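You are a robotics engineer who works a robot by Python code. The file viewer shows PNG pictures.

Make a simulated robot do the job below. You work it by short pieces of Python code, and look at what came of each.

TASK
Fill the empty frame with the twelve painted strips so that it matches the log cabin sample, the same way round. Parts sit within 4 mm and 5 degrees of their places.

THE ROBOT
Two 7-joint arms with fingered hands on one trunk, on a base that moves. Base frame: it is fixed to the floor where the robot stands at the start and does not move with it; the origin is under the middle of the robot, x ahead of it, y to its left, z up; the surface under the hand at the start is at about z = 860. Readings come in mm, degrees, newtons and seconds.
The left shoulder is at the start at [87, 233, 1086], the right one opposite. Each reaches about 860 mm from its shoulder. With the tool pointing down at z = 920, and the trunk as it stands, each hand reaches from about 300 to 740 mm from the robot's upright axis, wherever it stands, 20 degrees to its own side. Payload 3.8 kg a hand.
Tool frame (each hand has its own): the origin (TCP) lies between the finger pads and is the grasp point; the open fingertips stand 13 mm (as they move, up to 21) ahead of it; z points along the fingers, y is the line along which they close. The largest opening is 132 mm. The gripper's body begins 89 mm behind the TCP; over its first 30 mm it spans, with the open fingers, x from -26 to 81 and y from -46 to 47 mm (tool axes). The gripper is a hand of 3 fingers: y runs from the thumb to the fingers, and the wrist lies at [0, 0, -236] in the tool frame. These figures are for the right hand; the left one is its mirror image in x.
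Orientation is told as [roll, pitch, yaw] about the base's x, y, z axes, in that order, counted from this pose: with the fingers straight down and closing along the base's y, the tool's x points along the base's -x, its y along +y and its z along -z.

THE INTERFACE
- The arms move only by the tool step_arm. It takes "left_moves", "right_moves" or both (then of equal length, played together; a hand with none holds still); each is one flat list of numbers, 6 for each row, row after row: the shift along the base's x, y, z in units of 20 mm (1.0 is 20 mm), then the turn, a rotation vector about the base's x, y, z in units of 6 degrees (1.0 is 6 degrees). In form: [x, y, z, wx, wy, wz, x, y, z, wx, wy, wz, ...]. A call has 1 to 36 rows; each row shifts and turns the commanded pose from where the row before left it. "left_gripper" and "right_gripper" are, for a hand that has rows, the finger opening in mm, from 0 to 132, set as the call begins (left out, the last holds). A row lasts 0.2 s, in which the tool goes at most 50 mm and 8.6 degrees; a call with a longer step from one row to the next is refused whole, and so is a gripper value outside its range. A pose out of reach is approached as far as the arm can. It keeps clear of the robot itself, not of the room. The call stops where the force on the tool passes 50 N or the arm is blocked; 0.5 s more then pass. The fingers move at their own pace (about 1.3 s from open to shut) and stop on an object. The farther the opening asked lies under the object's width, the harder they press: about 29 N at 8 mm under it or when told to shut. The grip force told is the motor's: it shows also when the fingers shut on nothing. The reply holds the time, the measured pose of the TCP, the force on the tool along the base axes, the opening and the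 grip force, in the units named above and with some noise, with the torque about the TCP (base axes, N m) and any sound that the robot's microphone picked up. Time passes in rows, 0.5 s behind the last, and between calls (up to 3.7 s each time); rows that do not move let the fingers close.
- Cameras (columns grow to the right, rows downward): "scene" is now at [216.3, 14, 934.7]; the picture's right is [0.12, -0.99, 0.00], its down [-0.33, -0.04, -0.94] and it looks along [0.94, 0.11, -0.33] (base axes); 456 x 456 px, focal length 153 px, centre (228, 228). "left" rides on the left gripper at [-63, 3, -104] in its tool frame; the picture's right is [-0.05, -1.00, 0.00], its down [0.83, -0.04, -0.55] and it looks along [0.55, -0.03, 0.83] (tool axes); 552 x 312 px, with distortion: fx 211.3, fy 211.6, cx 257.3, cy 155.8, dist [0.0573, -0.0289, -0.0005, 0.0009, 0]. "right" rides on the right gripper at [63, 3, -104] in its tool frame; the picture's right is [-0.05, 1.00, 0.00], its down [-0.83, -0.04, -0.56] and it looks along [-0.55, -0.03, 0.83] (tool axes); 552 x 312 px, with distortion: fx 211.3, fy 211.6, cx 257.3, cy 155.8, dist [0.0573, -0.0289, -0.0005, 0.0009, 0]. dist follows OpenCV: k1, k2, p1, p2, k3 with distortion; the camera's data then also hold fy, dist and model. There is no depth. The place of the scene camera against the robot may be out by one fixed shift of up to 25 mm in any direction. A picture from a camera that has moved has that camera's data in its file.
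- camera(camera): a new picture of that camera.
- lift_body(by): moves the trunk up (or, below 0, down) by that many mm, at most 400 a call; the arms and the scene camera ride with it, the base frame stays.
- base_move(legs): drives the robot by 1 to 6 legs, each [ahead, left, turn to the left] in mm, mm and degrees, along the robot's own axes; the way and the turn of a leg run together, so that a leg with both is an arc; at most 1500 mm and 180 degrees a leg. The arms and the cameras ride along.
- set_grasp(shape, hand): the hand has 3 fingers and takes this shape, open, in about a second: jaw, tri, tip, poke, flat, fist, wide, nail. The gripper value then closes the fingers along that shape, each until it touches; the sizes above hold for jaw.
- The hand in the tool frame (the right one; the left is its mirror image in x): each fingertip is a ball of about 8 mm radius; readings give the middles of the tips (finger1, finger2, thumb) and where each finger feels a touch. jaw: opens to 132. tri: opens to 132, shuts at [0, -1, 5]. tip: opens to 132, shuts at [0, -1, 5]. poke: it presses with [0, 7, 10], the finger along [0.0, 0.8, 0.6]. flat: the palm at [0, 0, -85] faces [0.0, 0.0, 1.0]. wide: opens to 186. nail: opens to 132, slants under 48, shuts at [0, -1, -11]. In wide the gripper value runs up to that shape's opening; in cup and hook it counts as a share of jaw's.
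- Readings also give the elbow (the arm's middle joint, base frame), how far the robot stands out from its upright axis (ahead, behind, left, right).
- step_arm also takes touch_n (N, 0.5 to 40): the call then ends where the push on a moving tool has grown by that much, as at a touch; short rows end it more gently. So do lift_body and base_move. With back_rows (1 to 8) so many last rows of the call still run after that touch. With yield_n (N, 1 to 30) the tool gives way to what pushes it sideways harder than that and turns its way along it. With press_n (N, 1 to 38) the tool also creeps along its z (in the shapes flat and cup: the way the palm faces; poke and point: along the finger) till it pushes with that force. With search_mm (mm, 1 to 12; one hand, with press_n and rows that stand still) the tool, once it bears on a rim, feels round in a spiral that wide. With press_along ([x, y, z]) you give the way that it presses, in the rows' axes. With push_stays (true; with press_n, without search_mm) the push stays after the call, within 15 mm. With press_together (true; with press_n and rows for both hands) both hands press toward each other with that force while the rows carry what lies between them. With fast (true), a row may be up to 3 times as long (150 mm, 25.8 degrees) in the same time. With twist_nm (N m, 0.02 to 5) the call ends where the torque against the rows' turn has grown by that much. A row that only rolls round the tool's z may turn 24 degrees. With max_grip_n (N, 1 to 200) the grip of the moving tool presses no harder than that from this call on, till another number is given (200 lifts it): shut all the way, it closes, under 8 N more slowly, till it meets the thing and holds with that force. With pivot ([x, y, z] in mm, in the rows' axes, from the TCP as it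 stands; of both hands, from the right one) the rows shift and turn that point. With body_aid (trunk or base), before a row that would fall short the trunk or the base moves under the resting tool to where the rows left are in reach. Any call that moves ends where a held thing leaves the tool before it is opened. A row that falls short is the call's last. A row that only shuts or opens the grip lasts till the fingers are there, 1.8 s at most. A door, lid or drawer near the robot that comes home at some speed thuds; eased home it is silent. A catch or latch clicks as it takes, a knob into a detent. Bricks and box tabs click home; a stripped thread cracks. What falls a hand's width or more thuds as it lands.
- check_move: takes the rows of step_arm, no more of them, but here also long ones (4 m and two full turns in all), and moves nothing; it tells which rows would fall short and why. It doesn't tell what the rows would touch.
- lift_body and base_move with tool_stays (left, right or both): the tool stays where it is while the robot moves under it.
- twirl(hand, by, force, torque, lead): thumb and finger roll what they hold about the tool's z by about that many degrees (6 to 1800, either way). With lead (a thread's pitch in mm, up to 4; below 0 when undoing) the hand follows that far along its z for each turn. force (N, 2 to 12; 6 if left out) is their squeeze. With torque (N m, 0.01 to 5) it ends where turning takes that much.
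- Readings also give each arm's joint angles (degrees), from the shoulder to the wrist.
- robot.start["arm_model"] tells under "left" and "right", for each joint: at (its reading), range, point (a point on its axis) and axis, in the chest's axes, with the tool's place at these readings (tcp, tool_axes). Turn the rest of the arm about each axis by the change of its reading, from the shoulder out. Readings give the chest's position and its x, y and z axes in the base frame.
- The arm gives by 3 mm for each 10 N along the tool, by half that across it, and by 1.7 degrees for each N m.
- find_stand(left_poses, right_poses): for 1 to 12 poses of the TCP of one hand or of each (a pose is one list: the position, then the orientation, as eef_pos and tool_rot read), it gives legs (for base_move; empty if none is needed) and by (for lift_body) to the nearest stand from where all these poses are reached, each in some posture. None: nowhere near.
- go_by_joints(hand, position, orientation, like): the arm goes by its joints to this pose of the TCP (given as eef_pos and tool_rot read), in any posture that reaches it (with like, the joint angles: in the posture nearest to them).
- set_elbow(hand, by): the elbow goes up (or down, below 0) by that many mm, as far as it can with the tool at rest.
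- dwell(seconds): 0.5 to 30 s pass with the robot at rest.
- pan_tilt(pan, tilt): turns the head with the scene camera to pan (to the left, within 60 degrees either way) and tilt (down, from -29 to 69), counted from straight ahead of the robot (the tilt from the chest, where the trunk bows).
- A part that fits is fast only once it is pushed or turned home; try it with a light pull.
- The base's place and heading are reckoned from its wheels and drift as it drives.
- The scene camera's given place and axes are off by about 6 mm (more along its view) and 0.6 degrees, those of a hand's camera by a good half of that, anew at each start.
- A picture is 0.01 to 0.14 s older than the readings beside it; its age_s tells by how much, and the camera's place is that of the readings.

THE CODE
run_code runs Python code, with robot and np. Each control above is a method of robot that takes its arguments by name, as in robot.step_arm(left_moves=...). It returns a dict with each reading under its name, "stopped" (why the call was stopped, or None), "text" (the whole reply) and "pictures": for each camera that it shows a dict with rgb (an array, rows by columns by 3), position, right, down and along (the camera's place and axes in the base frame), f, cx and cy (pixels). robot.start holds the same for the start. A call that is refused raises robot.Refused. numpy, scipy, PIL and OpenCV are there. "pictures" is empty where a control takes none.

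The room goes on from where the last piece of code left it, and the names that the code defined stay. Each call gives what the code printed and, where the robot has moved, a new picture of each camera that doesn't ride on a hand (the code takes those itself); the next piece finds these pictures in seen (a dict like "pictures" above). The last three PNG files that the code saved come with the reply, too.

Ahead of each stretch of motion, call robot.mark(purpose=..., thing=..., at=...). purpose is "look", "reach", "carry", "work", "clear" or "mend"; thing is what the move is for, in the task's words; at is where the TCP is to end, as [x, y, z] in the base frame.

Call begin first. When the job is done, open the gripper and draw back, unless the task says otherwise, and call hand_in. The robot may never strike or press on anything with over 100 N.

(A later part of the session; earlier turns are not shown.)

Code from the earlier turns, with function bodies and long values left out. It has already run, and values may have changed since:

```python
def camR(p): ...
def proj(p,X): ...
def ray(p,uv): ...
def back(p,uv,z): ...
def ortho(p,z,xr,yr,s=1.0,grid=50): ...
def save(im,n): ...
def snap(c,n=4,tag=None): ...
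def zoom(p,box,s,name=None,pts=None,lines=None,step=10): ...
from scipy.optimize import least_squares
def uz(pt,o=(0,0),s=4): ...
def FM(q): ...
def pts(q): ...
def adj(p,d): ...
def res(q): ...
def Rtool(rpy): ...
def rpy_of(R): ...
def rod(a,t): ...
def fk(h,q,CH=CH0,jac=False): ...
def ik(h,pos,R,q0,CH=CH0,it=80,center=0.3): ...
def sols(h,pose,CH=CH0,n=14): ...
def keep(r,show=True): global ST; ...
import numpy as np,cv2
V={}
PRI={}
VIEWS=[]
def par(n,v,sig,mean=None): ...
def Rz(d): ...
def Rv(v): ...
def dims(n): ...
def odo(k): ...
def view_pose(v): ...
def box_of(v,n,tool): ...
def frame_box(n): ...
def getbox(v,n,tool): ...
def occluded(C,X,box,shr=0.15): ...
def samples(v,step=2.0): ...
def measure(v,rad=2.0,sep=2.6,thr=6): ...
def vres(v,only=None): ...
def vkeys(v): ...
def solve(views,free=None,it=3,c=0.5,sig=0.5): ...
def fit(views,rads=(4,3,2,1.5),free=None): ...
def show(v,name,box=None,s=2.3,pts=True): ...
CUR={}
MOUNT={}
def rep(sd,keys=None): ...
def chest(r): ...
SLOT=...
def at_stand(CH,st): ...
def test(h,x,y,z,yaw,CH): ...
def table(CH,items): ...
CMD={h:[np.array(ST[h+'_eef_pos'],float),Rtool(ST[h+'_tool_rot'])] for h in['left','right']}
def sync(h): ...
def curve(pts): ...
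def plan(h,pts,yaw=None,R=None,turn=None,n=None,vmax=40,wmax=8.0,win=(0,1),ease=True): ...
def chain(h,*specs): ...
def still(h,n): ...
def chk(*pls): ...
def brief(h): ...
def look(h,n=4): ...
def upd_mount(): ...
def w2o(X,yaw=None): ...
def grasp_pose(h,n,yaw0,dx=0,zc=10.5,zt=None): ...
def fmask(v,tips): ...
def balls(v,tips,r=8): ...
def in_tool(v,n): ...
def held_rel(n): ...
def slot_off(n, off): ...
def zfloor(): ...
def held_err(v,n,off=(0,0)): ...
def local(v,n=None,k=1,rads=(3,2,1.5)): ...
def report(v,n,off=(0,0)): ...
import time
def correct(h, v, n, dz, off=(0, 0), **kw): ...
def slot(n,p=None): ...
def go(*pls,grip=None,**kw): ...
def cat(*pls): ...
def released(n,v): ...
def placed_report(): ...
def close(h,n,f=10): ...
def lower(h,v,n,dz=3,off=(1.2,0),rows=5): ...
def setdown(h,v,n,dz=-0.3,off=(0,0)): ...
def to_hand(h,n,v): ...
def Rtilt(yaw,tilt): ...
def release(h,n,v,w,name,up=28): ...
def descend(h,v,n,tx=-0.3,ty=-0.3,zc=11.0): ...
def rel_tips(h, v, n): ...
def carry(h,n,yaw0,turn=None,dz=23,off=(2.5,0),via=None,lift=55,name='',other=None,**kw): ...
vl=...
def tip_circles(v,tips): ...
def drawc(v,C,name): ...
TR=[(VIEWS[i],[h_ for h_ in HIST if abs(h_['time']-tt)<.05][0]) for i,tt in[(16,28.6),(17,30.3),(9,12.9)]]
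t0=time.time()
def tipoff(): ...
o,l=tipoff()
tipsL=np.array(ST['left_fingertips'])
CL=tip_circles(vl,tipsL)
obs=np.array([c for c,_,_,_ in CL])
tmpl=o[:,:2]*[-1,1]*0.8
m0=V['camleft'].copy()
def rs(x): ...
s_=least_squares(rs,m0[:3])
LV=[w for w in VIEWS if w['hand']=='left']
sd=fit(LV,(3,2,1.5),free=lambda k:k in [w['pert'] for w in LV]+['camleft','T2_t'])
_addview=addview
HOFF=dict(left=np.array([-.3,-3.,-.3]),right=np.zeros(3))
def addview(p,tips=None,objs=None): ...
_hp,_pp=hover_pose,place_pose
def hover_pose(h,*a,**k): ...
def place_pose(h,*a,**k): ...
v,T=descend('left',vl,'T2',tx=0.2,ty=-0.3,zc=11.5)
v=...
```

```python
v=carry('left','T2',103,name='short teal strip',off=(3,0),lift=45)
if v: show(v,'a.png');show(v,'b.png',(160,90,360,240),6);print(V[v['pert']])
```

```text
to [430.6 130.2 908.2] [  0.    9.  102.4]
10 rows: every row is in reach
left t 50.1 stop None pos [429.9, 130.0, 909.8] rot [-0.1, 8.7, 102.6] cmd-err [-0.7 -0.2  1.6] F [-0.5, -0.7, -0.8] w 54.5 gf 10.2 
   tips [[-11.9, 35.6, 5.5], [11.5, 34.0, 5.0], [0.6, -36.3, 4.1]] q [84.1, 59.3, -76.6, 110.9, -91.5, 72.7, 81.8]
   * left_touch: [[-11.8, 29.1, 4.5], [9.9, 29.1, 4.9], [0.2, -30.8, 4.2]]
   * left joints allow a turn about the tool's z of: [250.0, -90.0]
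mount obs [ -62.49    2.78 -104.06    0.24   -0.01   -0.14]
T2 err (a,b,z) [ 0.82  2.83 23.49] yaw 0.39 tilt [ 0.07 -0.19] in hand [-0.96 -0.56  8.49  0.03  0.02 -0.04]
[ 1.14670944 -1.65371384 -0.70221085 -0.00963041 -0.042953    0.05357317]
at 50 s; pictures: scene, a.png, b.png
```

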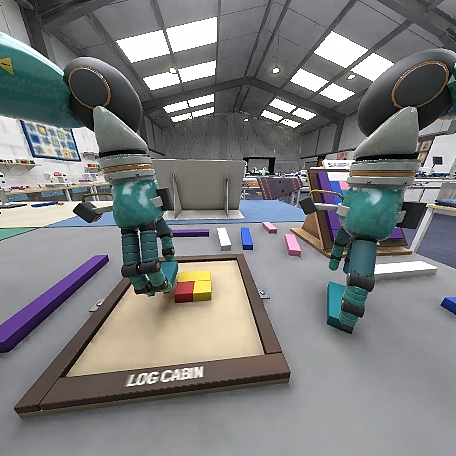

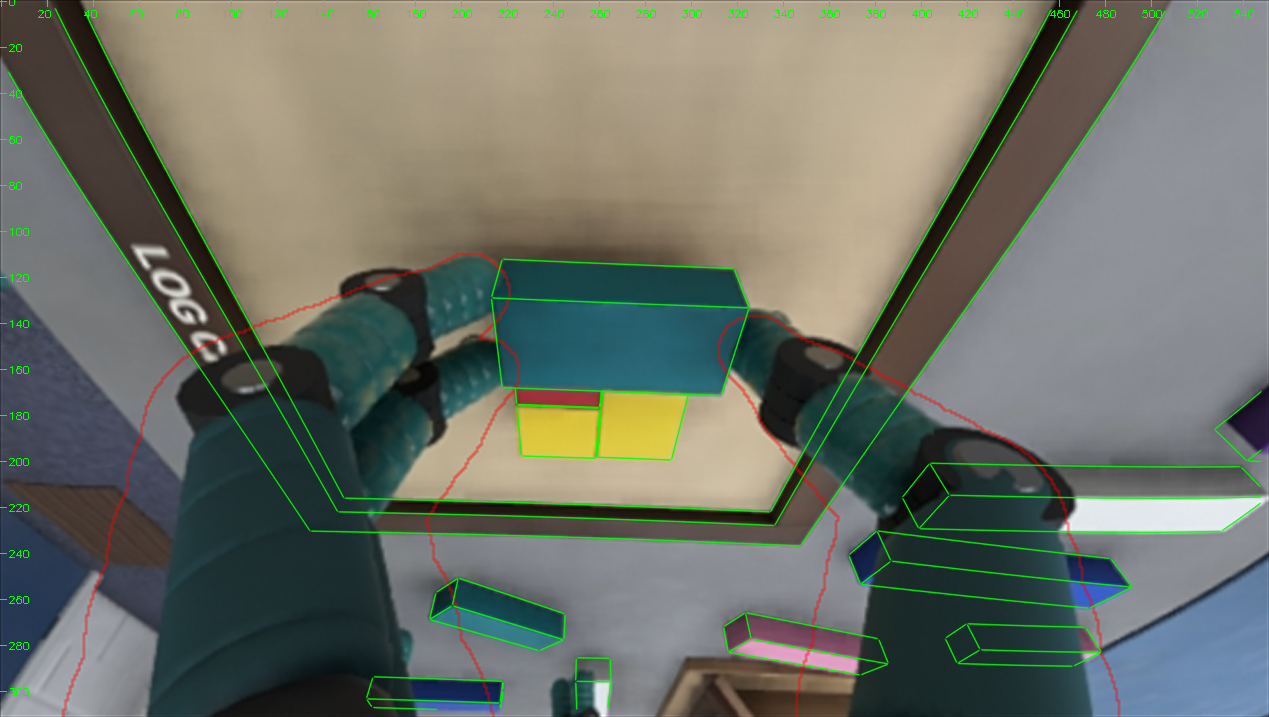

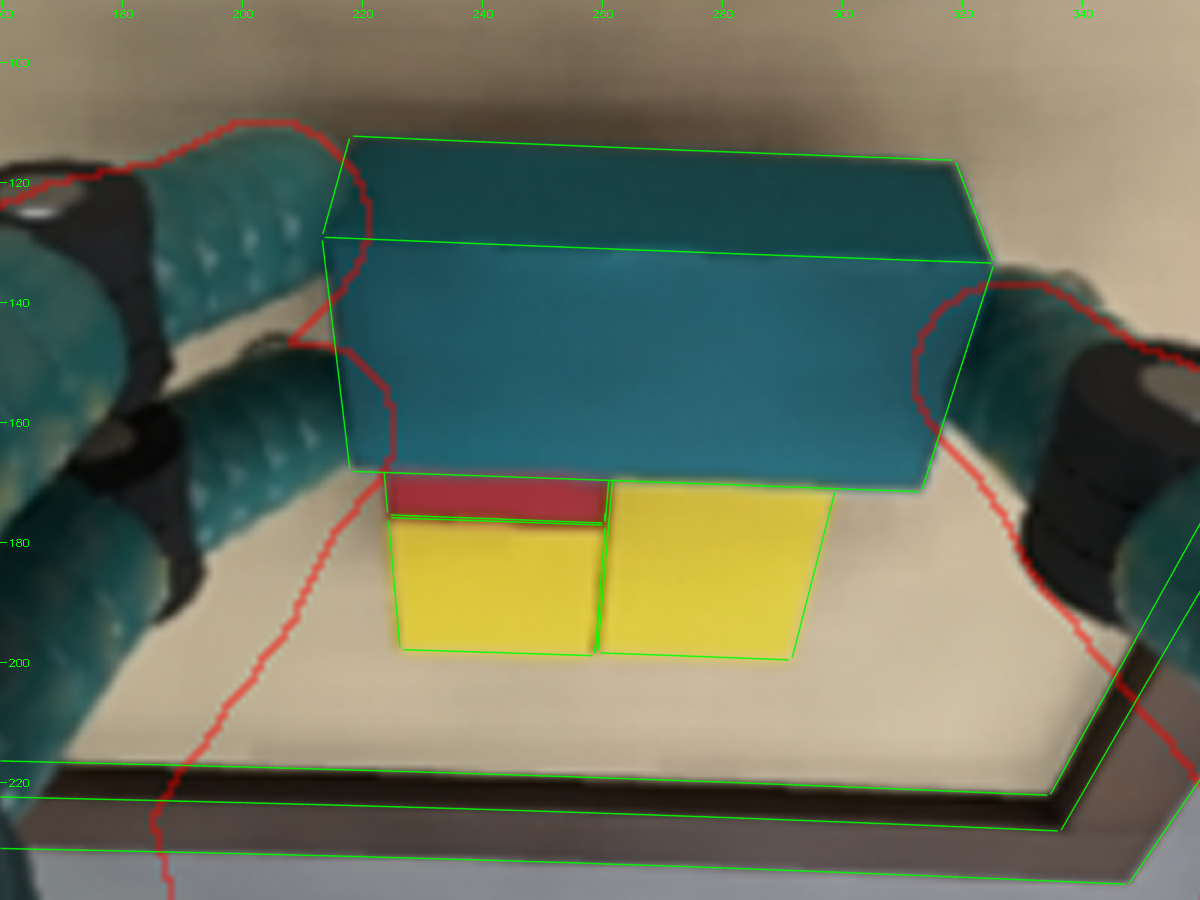

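```python
v=lower('left',v,'T2',3,(2.5,-.3))
if ST['stopped'] is None:
    v=setdown('left',v,'T2',off=(-0.2,-.3))
show(v,'b.png',(160,90,360,240),6);
```

```text
left t 51.6 stop None pos [426.5, 129.6, 887.2] rot [-0.1, 8.7, 102.1] cmd-err [-3.1 -0.  -0.5] F [0.5, 0.8, 0.0] w 54.5 gf 9.8 
   tips [[-11.9, 35.6, 5.5], [11.5, 34.0, 5.0], [0.6, -36.3, 4.1]] q [82.1, 58.4, -77.6, 110.6, -93.9, 71.0, 81.6]
   * left_touch: [[-11.2, 29.5, 5.1], [12.1, 28.5, 5.2], [0.3, -31.7, 3.6]]
   * left joints allow a turn about the tool's z of: [250.0, -90.0]
mount obs [ -62.52    2.23 -106.69    0.12   -0.04   -0.03]
T2 err (a,b,z) [-3.06  5.4   4.06] yaw 0.01 tilt [ 0.07 -0.12] in hand [-0.96 -0.51  8.35 -0.01  0.07 -0.17]
left t 52.9 stop stopped in row 3 (left hand): the force on the tool changed by as much as was asked; the commanded pose now lies on the row's line, as far along as the tool got pos [430.8, 126.3, 885.6] rot [-0.1, 8.7, 102.1] cmd-err [-2.7  1.6  2.3] F [-0.3, 0.5, 0.7] w 54.5 gf 9.4 
   tips [[-11.9, 35.6, 5.5], [11.5, 34.0, 5.0], [0.6, -36.3, 4.1]] q [82.1, 57.6, -77.7, 109.6, -94.0, 71.0, 81.4]
   * left_touch: [[-11.2, 28.3, 5.2], [10.8, 29.4, 4.9], [0.2, -30.9, 4.1]]
   * left joints allow a turn about the tool's z of: [250.0, -90.0]
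   * stopped in row 3 (left hand): the force on the tool changed by as much as was asked; the commanded pose now lies on the row's line, as far along as the tool got
mount obs [ -63.61    1.61 -106.15    0.19    0.07   -0.15]
T2 err (a,b,z) [ 0.61 -0.09  0.69] yaw -0.2 tilt [ 0.15 -0.43] in hand [-1.02 -0.48  8.1   0.08  0.2   0.06]
at 53 s; pictures: scene, b.png
```

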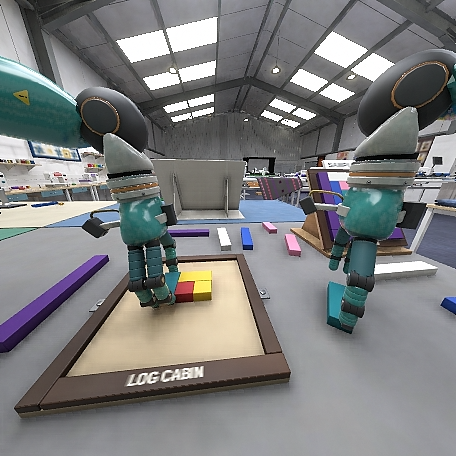

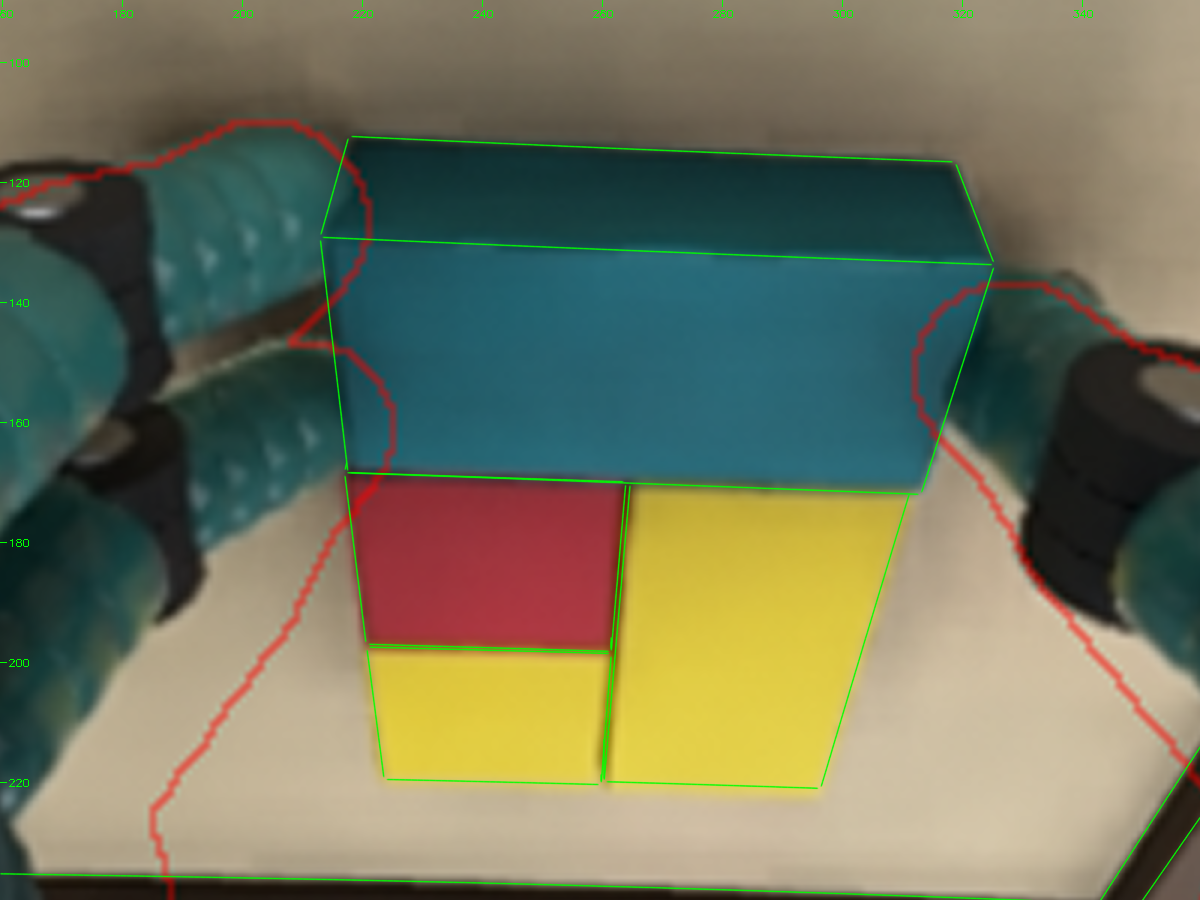

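```python
v=release('left','T2',v,80,'short teal strip');show(v,'a.png',(160,70,360,220),6)
# left hand waits over its next strip (long purple), out of the right hand's way
g=V['U7_t'];XL=np.array([g[0],g[1]+5,990.]);p0=CMD['left'][0]
pl=plan('left',[p0+[0,30,45],XL],R=Rtool([0,0,15]))
if chk(pl):
    robot.mark(purpose='clear',thing='frame (left hand waits over the long purple strip)',at=XL.round(1).tolist())
    go(pl,grip=58)
    robot.mark(purpose='reach',thing='long teal strip',at=(CMD['right'][0]-[0,0,30]).round(1).tolist())
    vr=look('right');local(vr,'T3');rel_tips('right',vr,'T3')
    v,T=descend('right',vr,'T3',tx=0.2)
    show(v,'b.png',(120,60,400,260),4.5)
    if ST['stopped'] is None and abs(T[:2,1].mean())<1.6:
        v=close('right','T3');rel_tips('right',v,'T3');show(v,'b.png',(120,60,400,260),4.5)
```

```text
left t 55.1 stop None pos [431.5, 124.6, 915.4] rot [-0.1, 8.8, 102.1] cmd-err [-0.5 -2.   0.5] F [0.7, 0.0, 0.0] w 78.2 gf 0.1 
   tips [[-13.1, 47.1, 5.2], [12.0, 46.8, 4.9], [0.4, -48.0, 3.8]] q [84.4, 58.7, -75.8, 110.5, -91.1, 73.5, 81.5]
   * left joints allow a turn about the tool's z of: [250.0, -90.0]
mount obs [ -64.18    3.47 -103.95    0.2     0.08   -0.1 ]
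Y1 [0.09 0.14] 0.29 | Y2 [-0.14  0.99] -0.02 | T2 [ 0.7  -0.82] -0.3 | 
13 rows: every row is in reach
left t 58.2 stop None pos [415.2, 317.7, 989.5] rot [-0.3, -0.2, 15.1] cmd-err [-0.2 -1.1 -0.5] F [-0.1, -0.3, 0.3] w 57.3 gf 0.1 
   tips [[-12.2, 36.0, 5.2], [12.1, 36.8, 5.2], [-0.7, -37.7, 4.0]] q [82.9, 84.7, -69.0, 112.6, -81.4, 85.6, -28.0]
   * left joints allow a turn about the tool's z of: [140.0, -200.0]
mount obs [  61.65    3.26 -103.32   -0.      0.01   -0.1 ]
tips rel. strip [[65.0, 11.4, 38.8], [64.7, -12.2, 40.2], [-65.8, -0.5, 41.7]]
descend [  0.4  -0.  -29.7] -0.3
right t 59.8 stop None pos [440.3, -160.7, 874.8] rot [-0.2, -0.2, -115.2] cmd-err [ 0.8  0.9 -0.8] F [-0.1, -0.3, -0.6] w 113.3 gf 0.2 
   tips [[11.5, 65.1, 6.4], [-12.1, 64.7, 5.0], [0.1, -65.8, 4.0]] q [89.0, 56.3, -87.4, 104.9, -91.2, 73.0, -87.8]
   * right joints allow a turn about the tool's z of: [260.0, -80.0]
mount obs [  62.76    3.43 -102.13    0.01    0.01   -0.15]
tips rel. strip [[65.5, 11.7, 8.2], [65.2, -11.9, 9.7], [-65.3, -0.0, 11.6]]
right t 61.7 stop None pos [440.3, -160.7, 874.9] rot [-0.2, -0.1, -115.2] cmd-err [ 0.8  0.9 -0.7] F [0.5, 0.0, -0.4] w 84.2 gf 10.0 
   tips [[12.1, 48.6, 5.1], [-11.6, 49.6, 4.9], [-0.1, -54.9, 4.0]] q [89.0, 56.4, -87.4, 104.9, -91.2, 73.0, -87.8]
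   * right_touch: [[11.6, 43.5, 5.9], [-10.3, 42.2, 4.7], [0.2, -48.3, 1.9]]
   * right joints allow a turn about the tool's z of: [260.0, -80.0]
mount obs [  62.89    3.56 -102.02   -0.04    0.02   -0.16]
gripped [ 0.   -2.96  6.73] 0.53
tips rel. strip [[51.5, 12.6, 9.7], [52.7, -11.1, 9.9], [-51.9, -0.6, 11.6]]
at 62 s; pictures: scene, a.png, b.png
```

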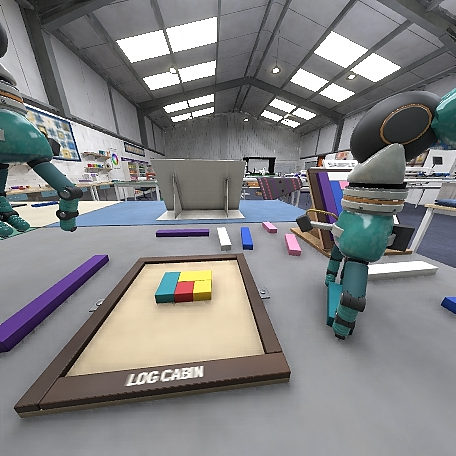

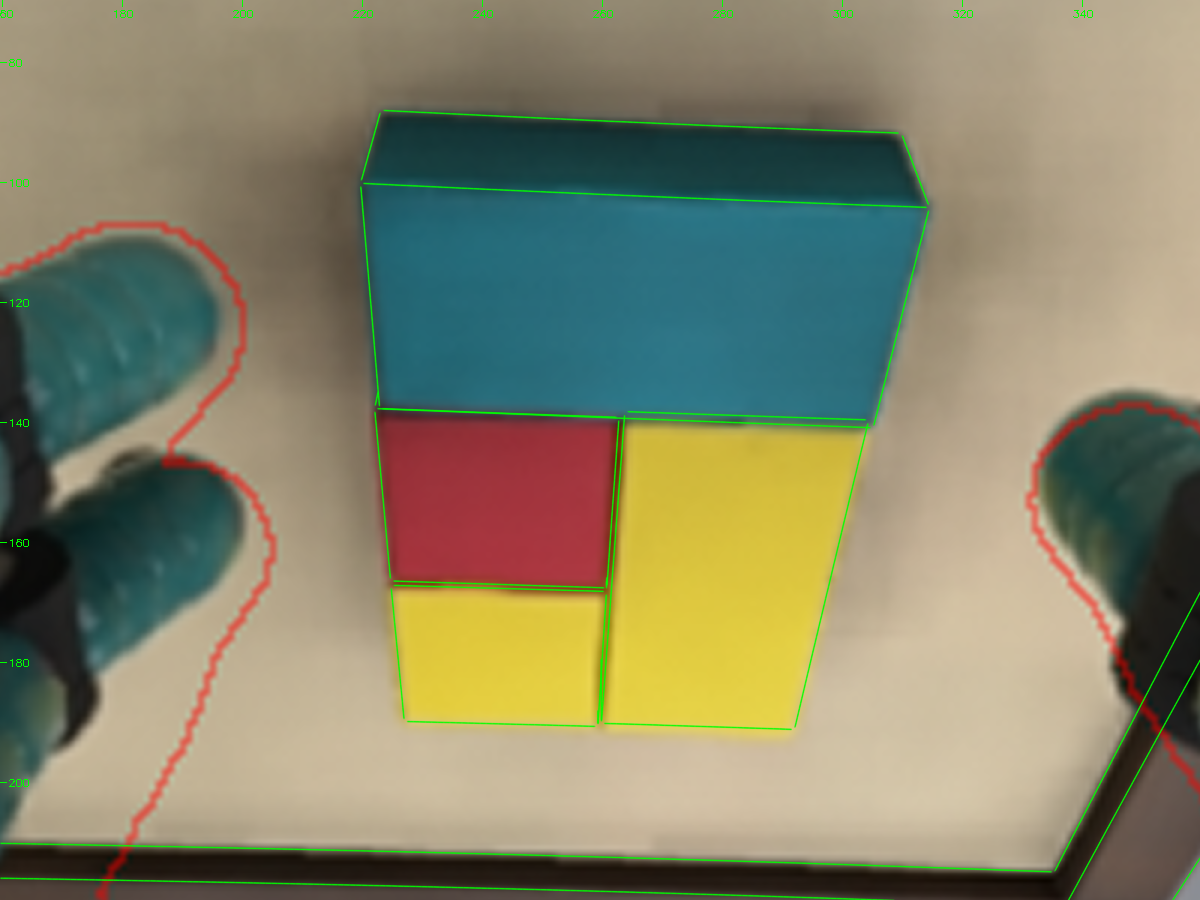

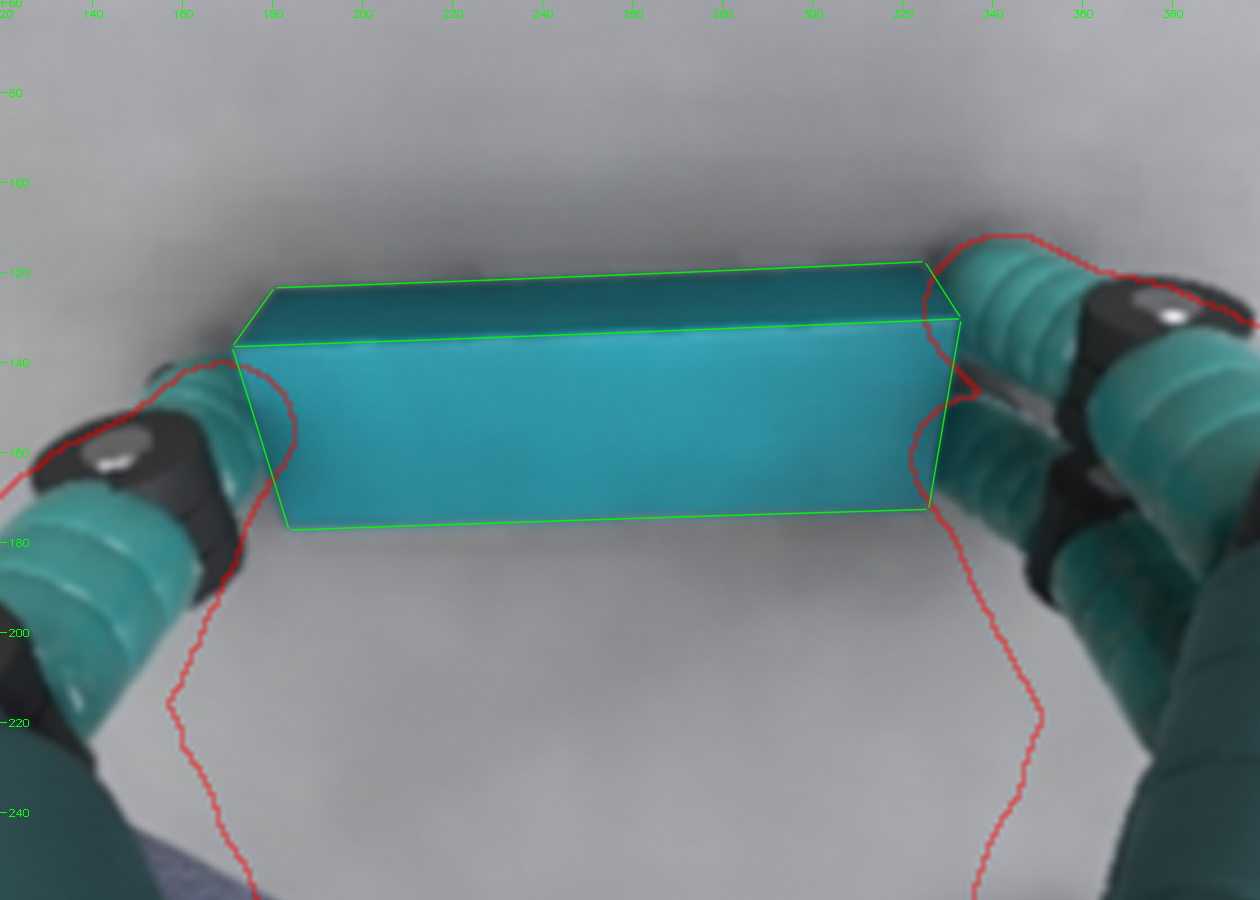

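```python
v=carry('right','T3',193,turn=-52,name='long teal strip',off=(4,0))
if v:
    show(v,'a.png')
    v=lower('right',v,'T3',3,(3,0));show(v,'b.png',(140,50,380,220),5)
```

```text
to [391.2  81.1 906.3] [   0.     0.  -166.7]
10 rows: every row is in reach
right t 64.1 stop None pos [391.6, 82.5, 906.5] rot [-0.4, -0.4, -166.6] cmd-err [0.4 1.4 0.2] F [0.2, 0.0, 0.2] w 82.0 gf 10.7 
   tips [[12.6, 48.2, 4.9], [-12.5, 47.1, 5.6], [1.4, -52.4, 3.9]] q [100.3, 20.7, -85.0, 88.8, -87.1, 77.8, -15.5]
   * right_touch: [[12.2, 42.5, 5.2], [-11.0, 41.8, 5.1], [-0.1, -46.8, 1.6]]
   * right joints allow a turn about the tool's z of: [190.0, -150.0]
mount obs [  61.86    3.7  -102.96    0.15    0.      0.06]
T3 err (a,b,z) [-3.95 -0.64 22.16] yaw 0.21 tilt [-0.03 -0.39] in hand [-0.01 -1.96  6.71  0.02 -0.18 -0.15]
right t 65.5 stop None pos [394.7, 84.2, 885.7] rot [-0.3, -0.2, -167.0] cmd-err [ 2.7  2.3 -1.4] F [-0.5, 0.1, 0.9] w 82.0 gf 10.0 
   tips [[12.6, 48.2, 4.9], [-12.5, 47.1, 5.6], [1.4, -52.4, 3.9]] q [99.5, 19.6, -87.4, 87.5, -87.8, 75.4, -15.5]
   * right_touch: [[11.5, 43.1, 4.5], [-11.5, 40.9, 5.2], [0.3, -47.1, 1.9]]
   * right joints allow a turn about the tool's z of: [190.0, -150.0]
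mount obs [  61.41    3.97 -103.04   -0.11   -0.14   -0.02]
T3 err (a,b,z) [-1.71  0.84  2.42] yaw 0.08 tilt [ 0.39 -0.34] in hand [ 0.13 -2.19  6.64  0.01 -0.1  -0.18]
at 66 s; pictures: scene, a.png, b.png
```

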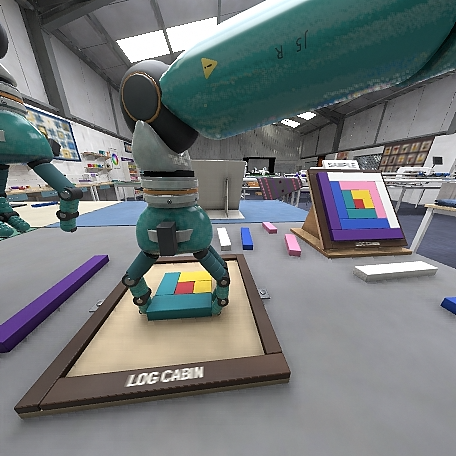

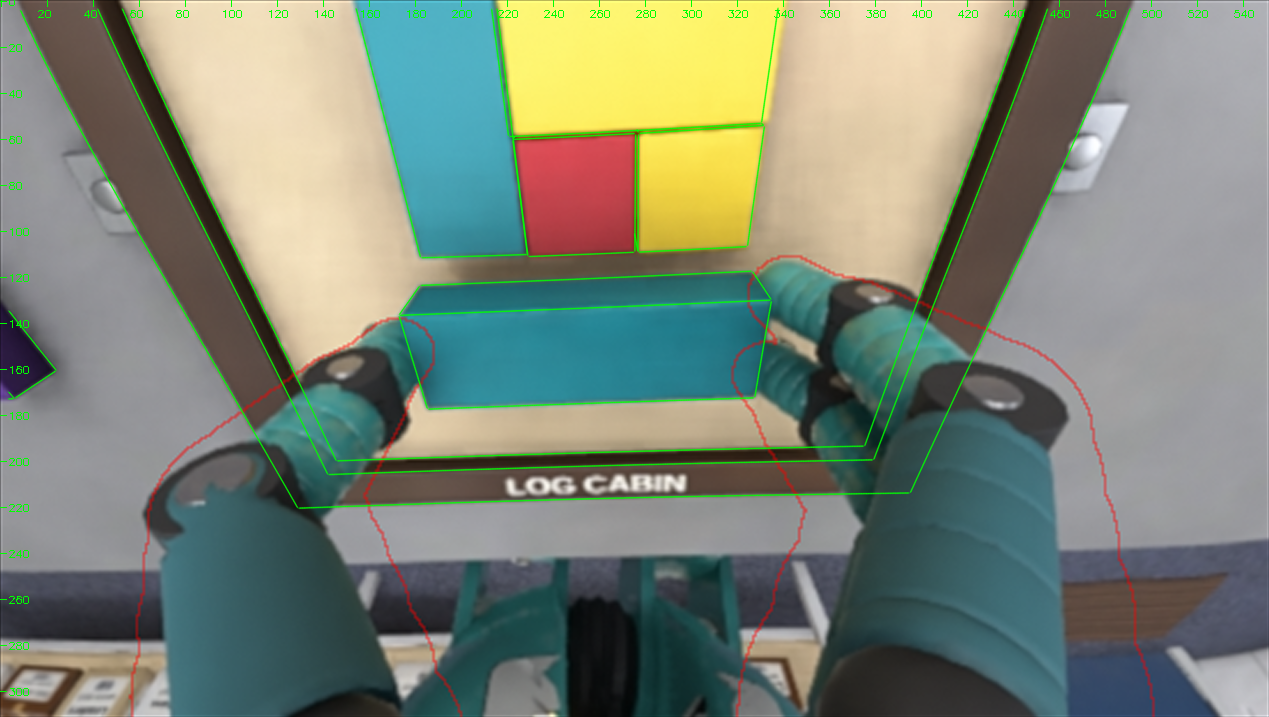

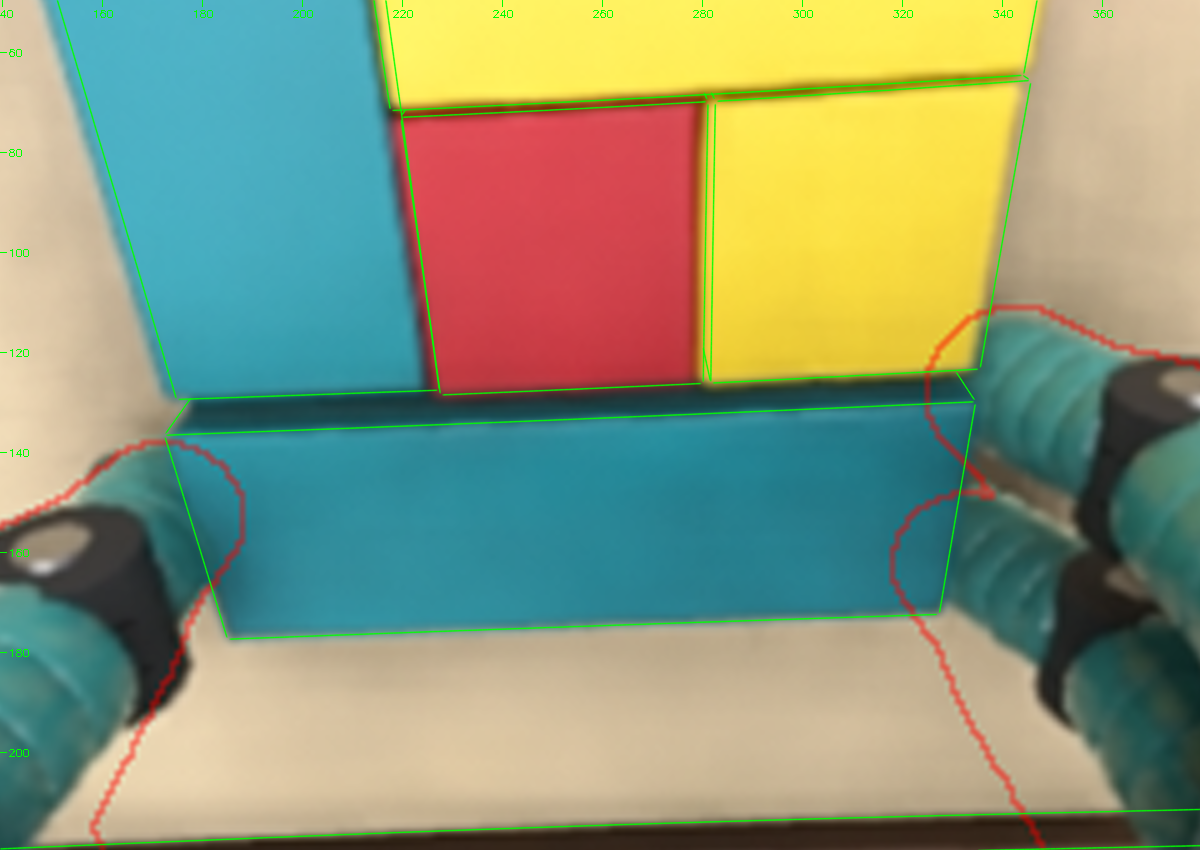

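```python
vo=v
v=look('right');print(vo['p']['position'],v['p']['position'],np.abs(vo['p']['rgb'].astype(int)-v['p']['rgb']).mean())
local(v,'T3');report(v,'T3');print(V[v['pert']],V[vo['pert']])
keys={v['pert'],vo['pert'],VIEWS[-3]['pert'],CUR['T3'][1]}|{CUR[m][1] for m in SLOT if CUR[m][0]=='floor'}
for m in SLOT:
    if CUR[m][0]=='floor': PRI[CUR[m][1]][1][:]=[1,1,1]
fit(VIEWS[-3:],(3,2,1.5),free=lambda k:k in keys);placed_report();report(v,'T3');print(V[v['pert']])
for n,m in v['M'].items():
    w=dict(v);w['M']={n:m};r=vres(w);print(n,len(r),np.sqrt((r**2).mean()).round(2))
show(v,'b.png',(140,50,380,220),5);show(v,'a.png');
```

```text
mount obs [  61.41    3.97 -103.04   -0.11   -0.14   -0.02]
[455.9  93.7 988.5] [455.9  93.7 988.5] 0.49225814443205745
T3 err (a,b,z) [-1.72  0.84  2.42] yaw 0.07 tilt [ 0.38 -0.34] in hand [ 0.13 -2.2   6.65  0.01 -0.1  -0.17]
[ 0.71158338 -0.19974164  0.20880161 -0.39976871 -0.04331418  0.21565933] [ 0.71485598 -0.1945732   0.20856336 -0.40225749 -0.04203785  0.21593131]
Y1 [-0.15  0.43] 0.1 | Y2 [-0.28 -0.24] -0.2 | T2 [ 0.7  -0.24] -0.38 | 
T3 err (a,b,z) [-1.78 -0.01  2.47] yaw -0.15 tilt [ 0.01 -0.5 ] in hand [ 0.15 -2.04  6.56  0.04 -0.28 -0.15]
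[ 0.78683473 -0.92844753  0.15148511 -0.06750007  0.01077609  0.02141992]
Y1 42 0.12
Y2 30 0.08
T2 86 0.09
T3 148 0.17
R 24 0.16
Fo 213 0.17
Fi 511 0.3
at 66 s; pictures: b.png, a.png
```

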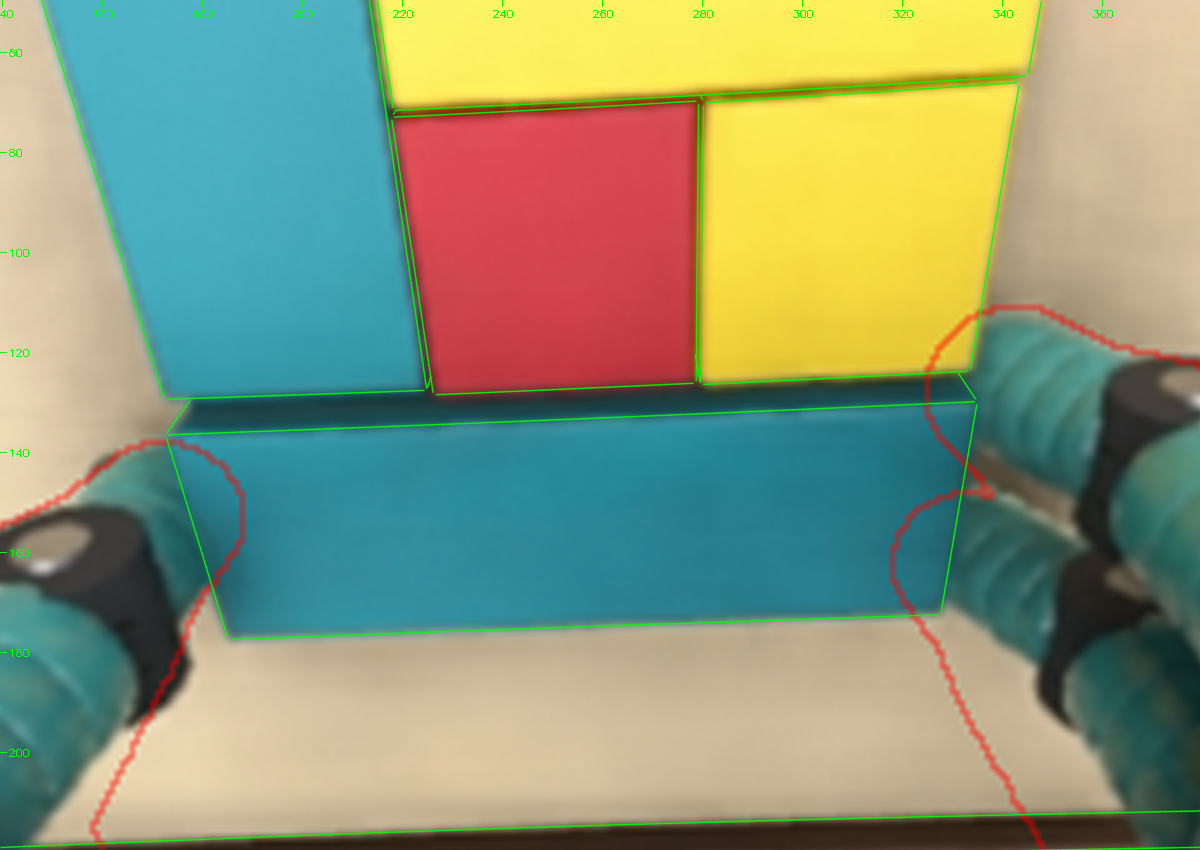

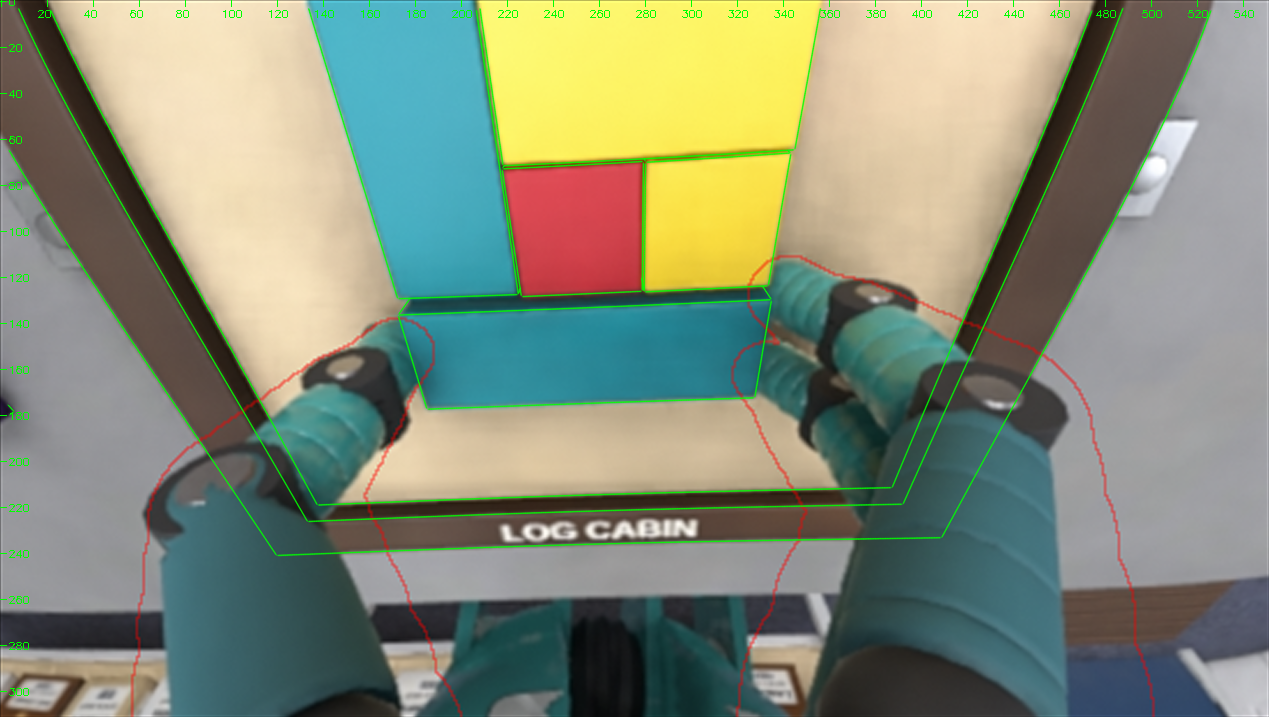

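```python
def local(v,n=None,k=1,rads=(3,2,1.5)):
    keys={v['pert']}|({v['objs'][n][1]} if n else set())
    q,tool=view_pose(v)
    if np.linalg.norm(tool[1][:2]-V['frame'][:2])<160:
        for m,(kind,key) in v['objs'].items():
            if kind=='floor' and m!='R' and m!=n:
                PRI[key][0][:]=V[key];PRI[key][1][:]=[.35,.35,.35];keys.add(key)
    return fit([v],rads,free=lambda x:x in keys)
v=setdown('right',v,'T3',off=(-0.2,-0.3));placed_report()
show(v,'b.png',(140,50,380,220),5);
```

```text
right t 66.4 stop None pos [394.6, 84.1, 884.7] rot [-0.3, -0.3, -167.0] cmd-err [0.6 2.  0.3] F [-0.1, 0.0, 0.1] w 82.0 gf 10.2 
   tips [[12.6, 48.2, 4.9], [-12.5, 47.1, 5.6], [1.4, -52.4, 3.9]] q [99.3, 19.5, -87.5, 87.1, -87.9, 75.3, -15.7]
   * right_touch: [[12.3, 43.0, 5.7], [-10.7, 42.1, 5.3], [0.6, -47.0, 1.9]]
   * right joints allow a turn about the tool's z of: [190.0, -150.0]
mount obs [  64.68    5.48 -103.27    0.04   -0.13    0.07]
T3 err (a,b,z) [-0.75  0.03  0.43] yaw -0.24 tilt [ 0.05 -0.24] in hand [ 0.08 -2.17  6.66  0.01  0.01 -0.11]
Y1 [-0.1  0.4] 0.1 | Y2 [-0.28 -0.28] -0.19 | T2 [ 0.83 -0.24] -0.42 |
at 66 s; pictures: scene, b.png
```

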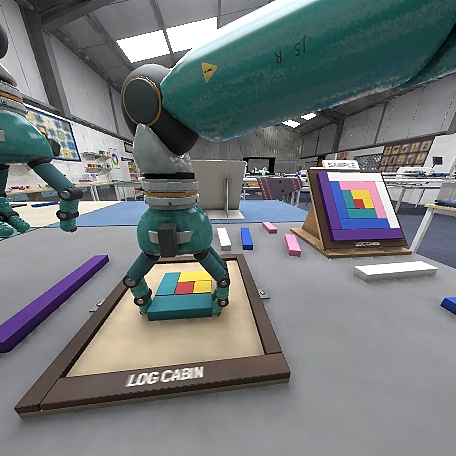

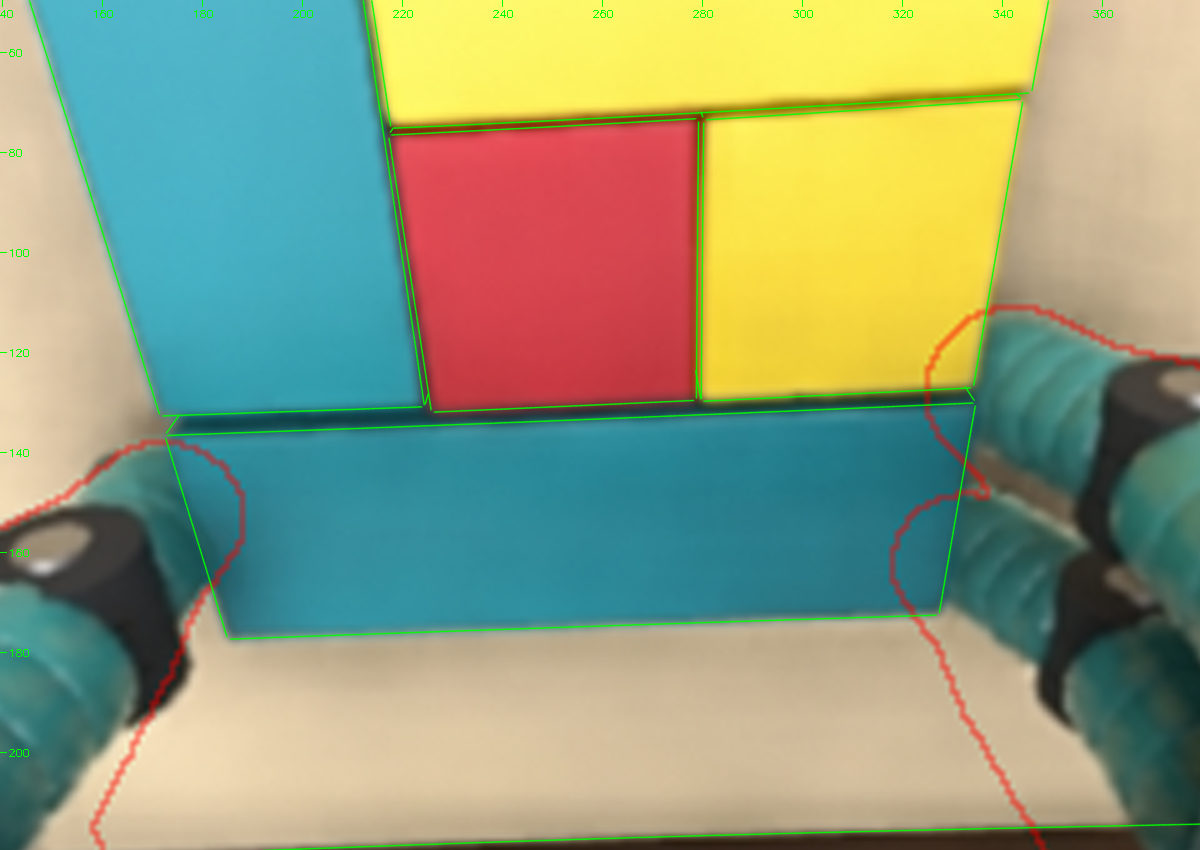

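```python
v=release('right','T3',v,108,'long teal strip');show(v,'a.png',(120,30,400,220),4.5)
CH2=chest(ST);print(CH2)
SH={h:fk(h,ST[h+'_joint angles'],CH2)[2][1] for h in['left','right']};print(SH)
def quick(h,xy,st,z=1115):
    s_=Rz(st[2])@SH[h]+[st[0],st[1],0];d=np.r_[xy,z]-s_;ang=(np.degrees(np.arctan2(d[1],d[0]))-st[2]+180)%360-180
    return np.linalg.norm(d),ang*(1 if h=='right' else -1)
JOBS=[('right','P3'),('right','P4'),('right','B4'),('right','B5'),('right','W5'),('right','W6'),('right','U6'),('left','U7')]
best=[]
nrm=Rz(12.8)[:2,0];lat=Rz(12.8)[:2,1]
for f in(30,50,70):
  for l in range(-100,161,20):
    for th in range(15,61,5):
        st=np.r_[f*nrm+l*lat,th];m=1e9
        for h,n in JOBS:
            for xy in(V[CUR[n][1]][:2],slot(n)[:2]):
                d,a=quick(h,xy,st);m=min(m,615-d,d-275,(45-a)*3,(a+115)*3)
        best.append((round(m),f,l,th,st[:2].round(0)))
best.sort(key=lambda x:-x[0])
for f in(30,50,70): print([b for b in best if b[1]==f][:4])
```

```text
right t 68.8 stop None pos [395.0, 85.1, 910.6] rot [-0.3, -0.3, -167.0] cmd-err [ 1.   3.  -1.8] F [0.3, 0.4, -0.2] w 107.7 gf 0.1 
   tips [[12.1, 62.7, 5.0], [-11.6, 62.3, 5.1], [0.5, -61.9, 4.0]] q [101.5, 20.7, -85.5, 88.1, -85.8, 77.4, -15.6]
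   * right joints allow a turn about the tool's z of: [190.0, -150.0]
mount obs [  61.56    5.17 -104.05    0.02   -0.18    0.13]
Y1 [-0.1   0.39] 0.11 | Y2 [-0.28 -0.32] -0.18 | T2 [ 0.7 -0.3] -0.44 | T3 [-1.   -0.29] -0.44 | 
(array([ -11.7,   -0.2, 1178.2]), array([[ 0.9886,  0.    ,  0.1503],
       [ 0.    ,  1.    ,  0.    ],
       [-0.1503,  0.    ,  0.9886]]))
{'left': array([  30.62801765,  237.45590581, 1188.93062169]), 'right': array([  31.34449367, -235.90917195, 1195.36827703])}
[(-24, 30, -40, 40, array([ 38., -32.])), (-26, 30, -60, 45, array([ 43., -52.])), (-28, 30, 0, 35, array([29.,  7.])), (-31, 30, -80, 50, array([ 47., -71.]))]
[(-25, 50, -40, 35, array([ 58., -28.])), (-26, 50, -20, 35, array([53., -8.])), (-27, 50, -40, 40, array([ 58., -28.])), (-28, 50, 0, 30, array([49., 11.]))]
[(-22, 70, -20, 30, array([73., -4.])), (-24, 70, -40, 35, array([ 77., -23.])), (-27, 70, 20, 25, array([64., 35.])), (-28, 70, -40, 30, array([ 77., -23.]))]
at 69 s; pictures: scene, a.png
```

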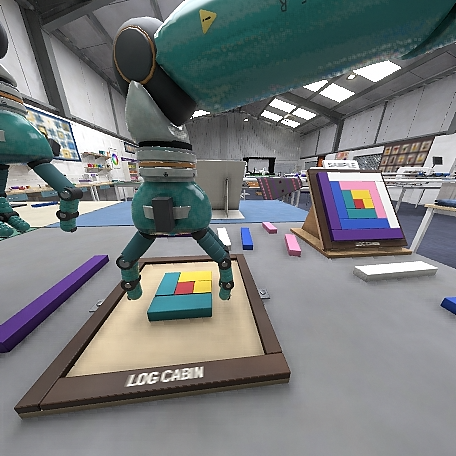

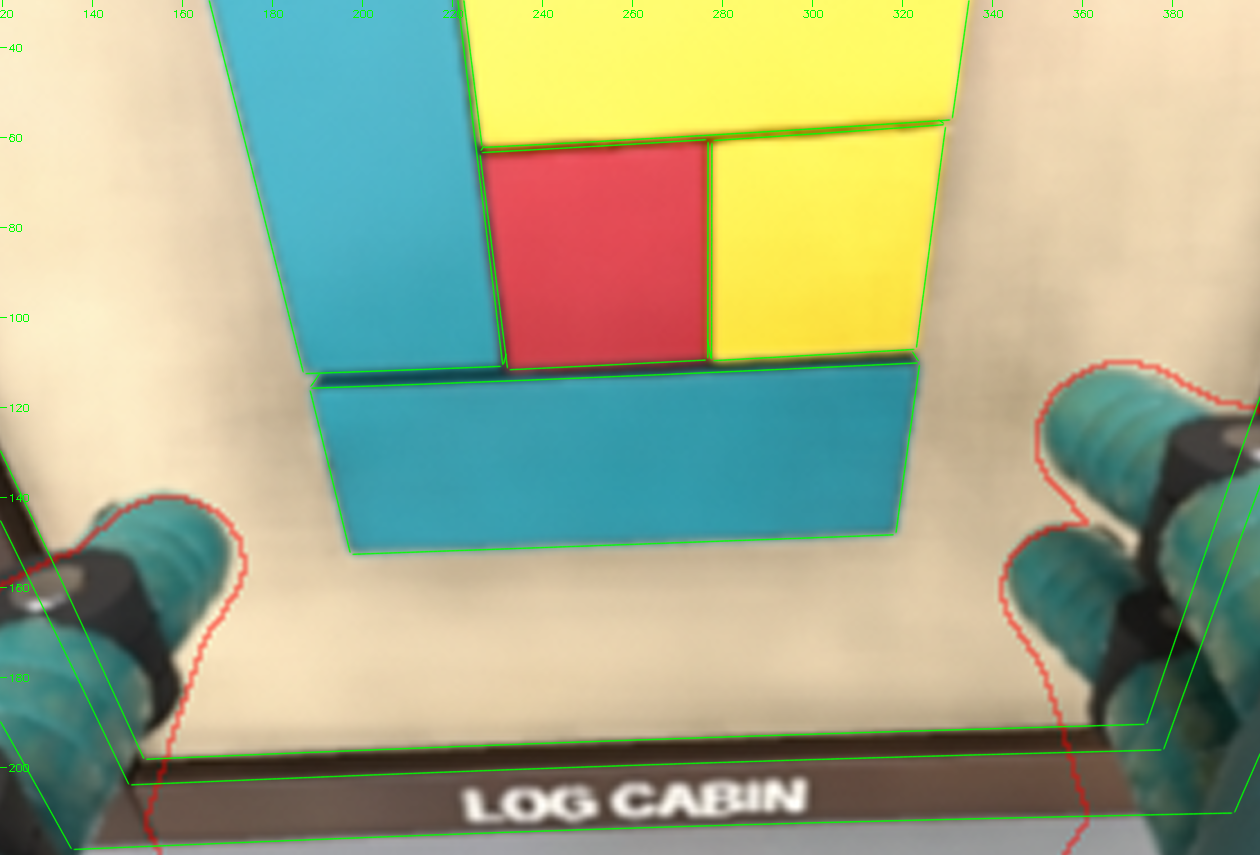

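```python
REM=['P3','P4','B4','B5','W5','W6','U6','U7']
def marg(h,n,st):
    m=1e9
    for xy in(V[CUR[n][1]][:2],slot(n)[:2]):
        d,a=quick(h,xy,st);m=min(m,612-d,d-272,(52-a)*3,(a+115)*3)
    return m
def ranks(names,fs=(30,50,70,90)):
  for f in fs:
    best=[]
    for l in range(-160,201,20):
        for th in range(-40,71,5):
            st=np.r_[f*nrm+l*lat,th];ms=[max((marg(h,n,st),h[0]) for h in('left','right')) for n in names]
            best.append((round(min(ms)[0]),l,th,st[:2].round(0).tolist(),' '.join(f'{n}{m[1]}{m[0]:.0f}' for n,m in zip(names,ms))))
    best.sort(key=lambda x:-x[0]);print(f);[print('  ',b) for b in best[:3]]
ranks(REM)
print('without U6');ranks([n for n in REM if n!='U6'],(50,70))
print('U6,U7');ranks(['U6','U7'],(50,70))
```

```text
30
   (-4, -20, 45, [34.0, -13.0], 'P3r13 P4r98 B4r17 B5r15 W5r13 W6r114 U6r3 U7r-4')
   (-5, -40, 45, [38.0, -32.0], 'P3r15 P4r108 B4r1 B5r29 W5r21 W6r102 U6r-5 U7r11')
   (-8, -40, 50, [38.0, -32.0], 'P3r16 P4r88 B4r5 B5r9 W5r2 W6r99 U6r15 U7r-8')
50
   (1, -20, 40, [53.0, -8.0], 'P3r18 P4r101 B4r5 B5r22 W5r15 W6r104 U6r1 U7r3')
   (-7, 20, 35, [44.0, 31.0], 'P3r-3 P4r102 B4r38 B5r14 W5r20 W6r128 U6r-3 U7r-7')
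   (-8, -40, 45, [58.0, -28.0], 'P3r19 P4r92 B4r-8 B5r17 W5r4 W6r87 U6r13 U7r0')
70
   (-5, -20, 35, [73.0, -4.0], 'P3r21 P4r105 B4r-5 B5r28 W5r18 W6r95 U6r-1 U7r11')
   (-5, 0, 35, [68.0, 16.0], 'P3r19 P4r95 B4r12 B5r14 W5r9 W6r108 U6r7 U7r-5')
   (-5, 20, 30, [64.0, 35.0], 'P3r-0 P4r105 B4r29 B5r19 W5r22 W6r128 U6r-5 U7r-1')
90
   (2, 0, 30, [88.0, 20.0], 'P3r22 P4r98 B4r3 B5r19 W5r12 W6r101 U6r5 U7r2')
   (-8, 20, 25, [83.0, 39.0], 'P3r2 P4r103 B4r22 B5r24 W5r24 W6r110 U6r-8 U7r4')
   (-10, 40, 25, [79.0, 59.0], 'P3r-1 P4r99 B4r39 B5r11 W5r17 W6r118 U6r-0 U7r-10')
without U6
50
   (3, -20, 40, [53.0, -8.0], 'P3r18 P4r101 B4r5 B5r22 W5r15 W6r104 U7r3')
   (2, -20, 35, [53.0, -8.0], 'P3r2 P4r122 B4r5 B5r41 W5r35 W6r110 U7r22')
   (0, 0, 35, [49.0, 11.0], 'P3r-0 P4r111 B4r21 B5r27 W5r27 W6r123 U7r7')
70
   (2, 0, 30, [68.0, 16.0], 'P3r2 P4r114 B4r13 B5r32 W5r29 W6r116 U7r13')
   (-1, 20, 30, [64.0, 35.0], 'P3r-0 P4r105 B4r29 B5r19 W5r22 W6r128 U7r-1')
   (-3, -20, 30, [73.0, -4.0], 'P3r4 P4r106 B4r-3 B5r47 W5r38 W6r104 U7r28')
U6,U7
50
   (28, -160, 65, [84.0, -145.0], 'U6r30 U7r28')
   (24, 40, -15, [40.0, 50.0], 'U6l29 U7l24')
   (22, -140, 60, [80.0, -125.0], 'U6r22 U7r29')
70
   (27, -160, 60, [104.0, -141.0], 'U6r27 U7r42')
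   (24, -120, 55, [95.0, -102.0], 'U6r30 U7r24')
   (24, 40, -10, [59.0, 55.0], 'U6l27 U7l24')
at 69 s; pictures: none, as the robot has not moved
```

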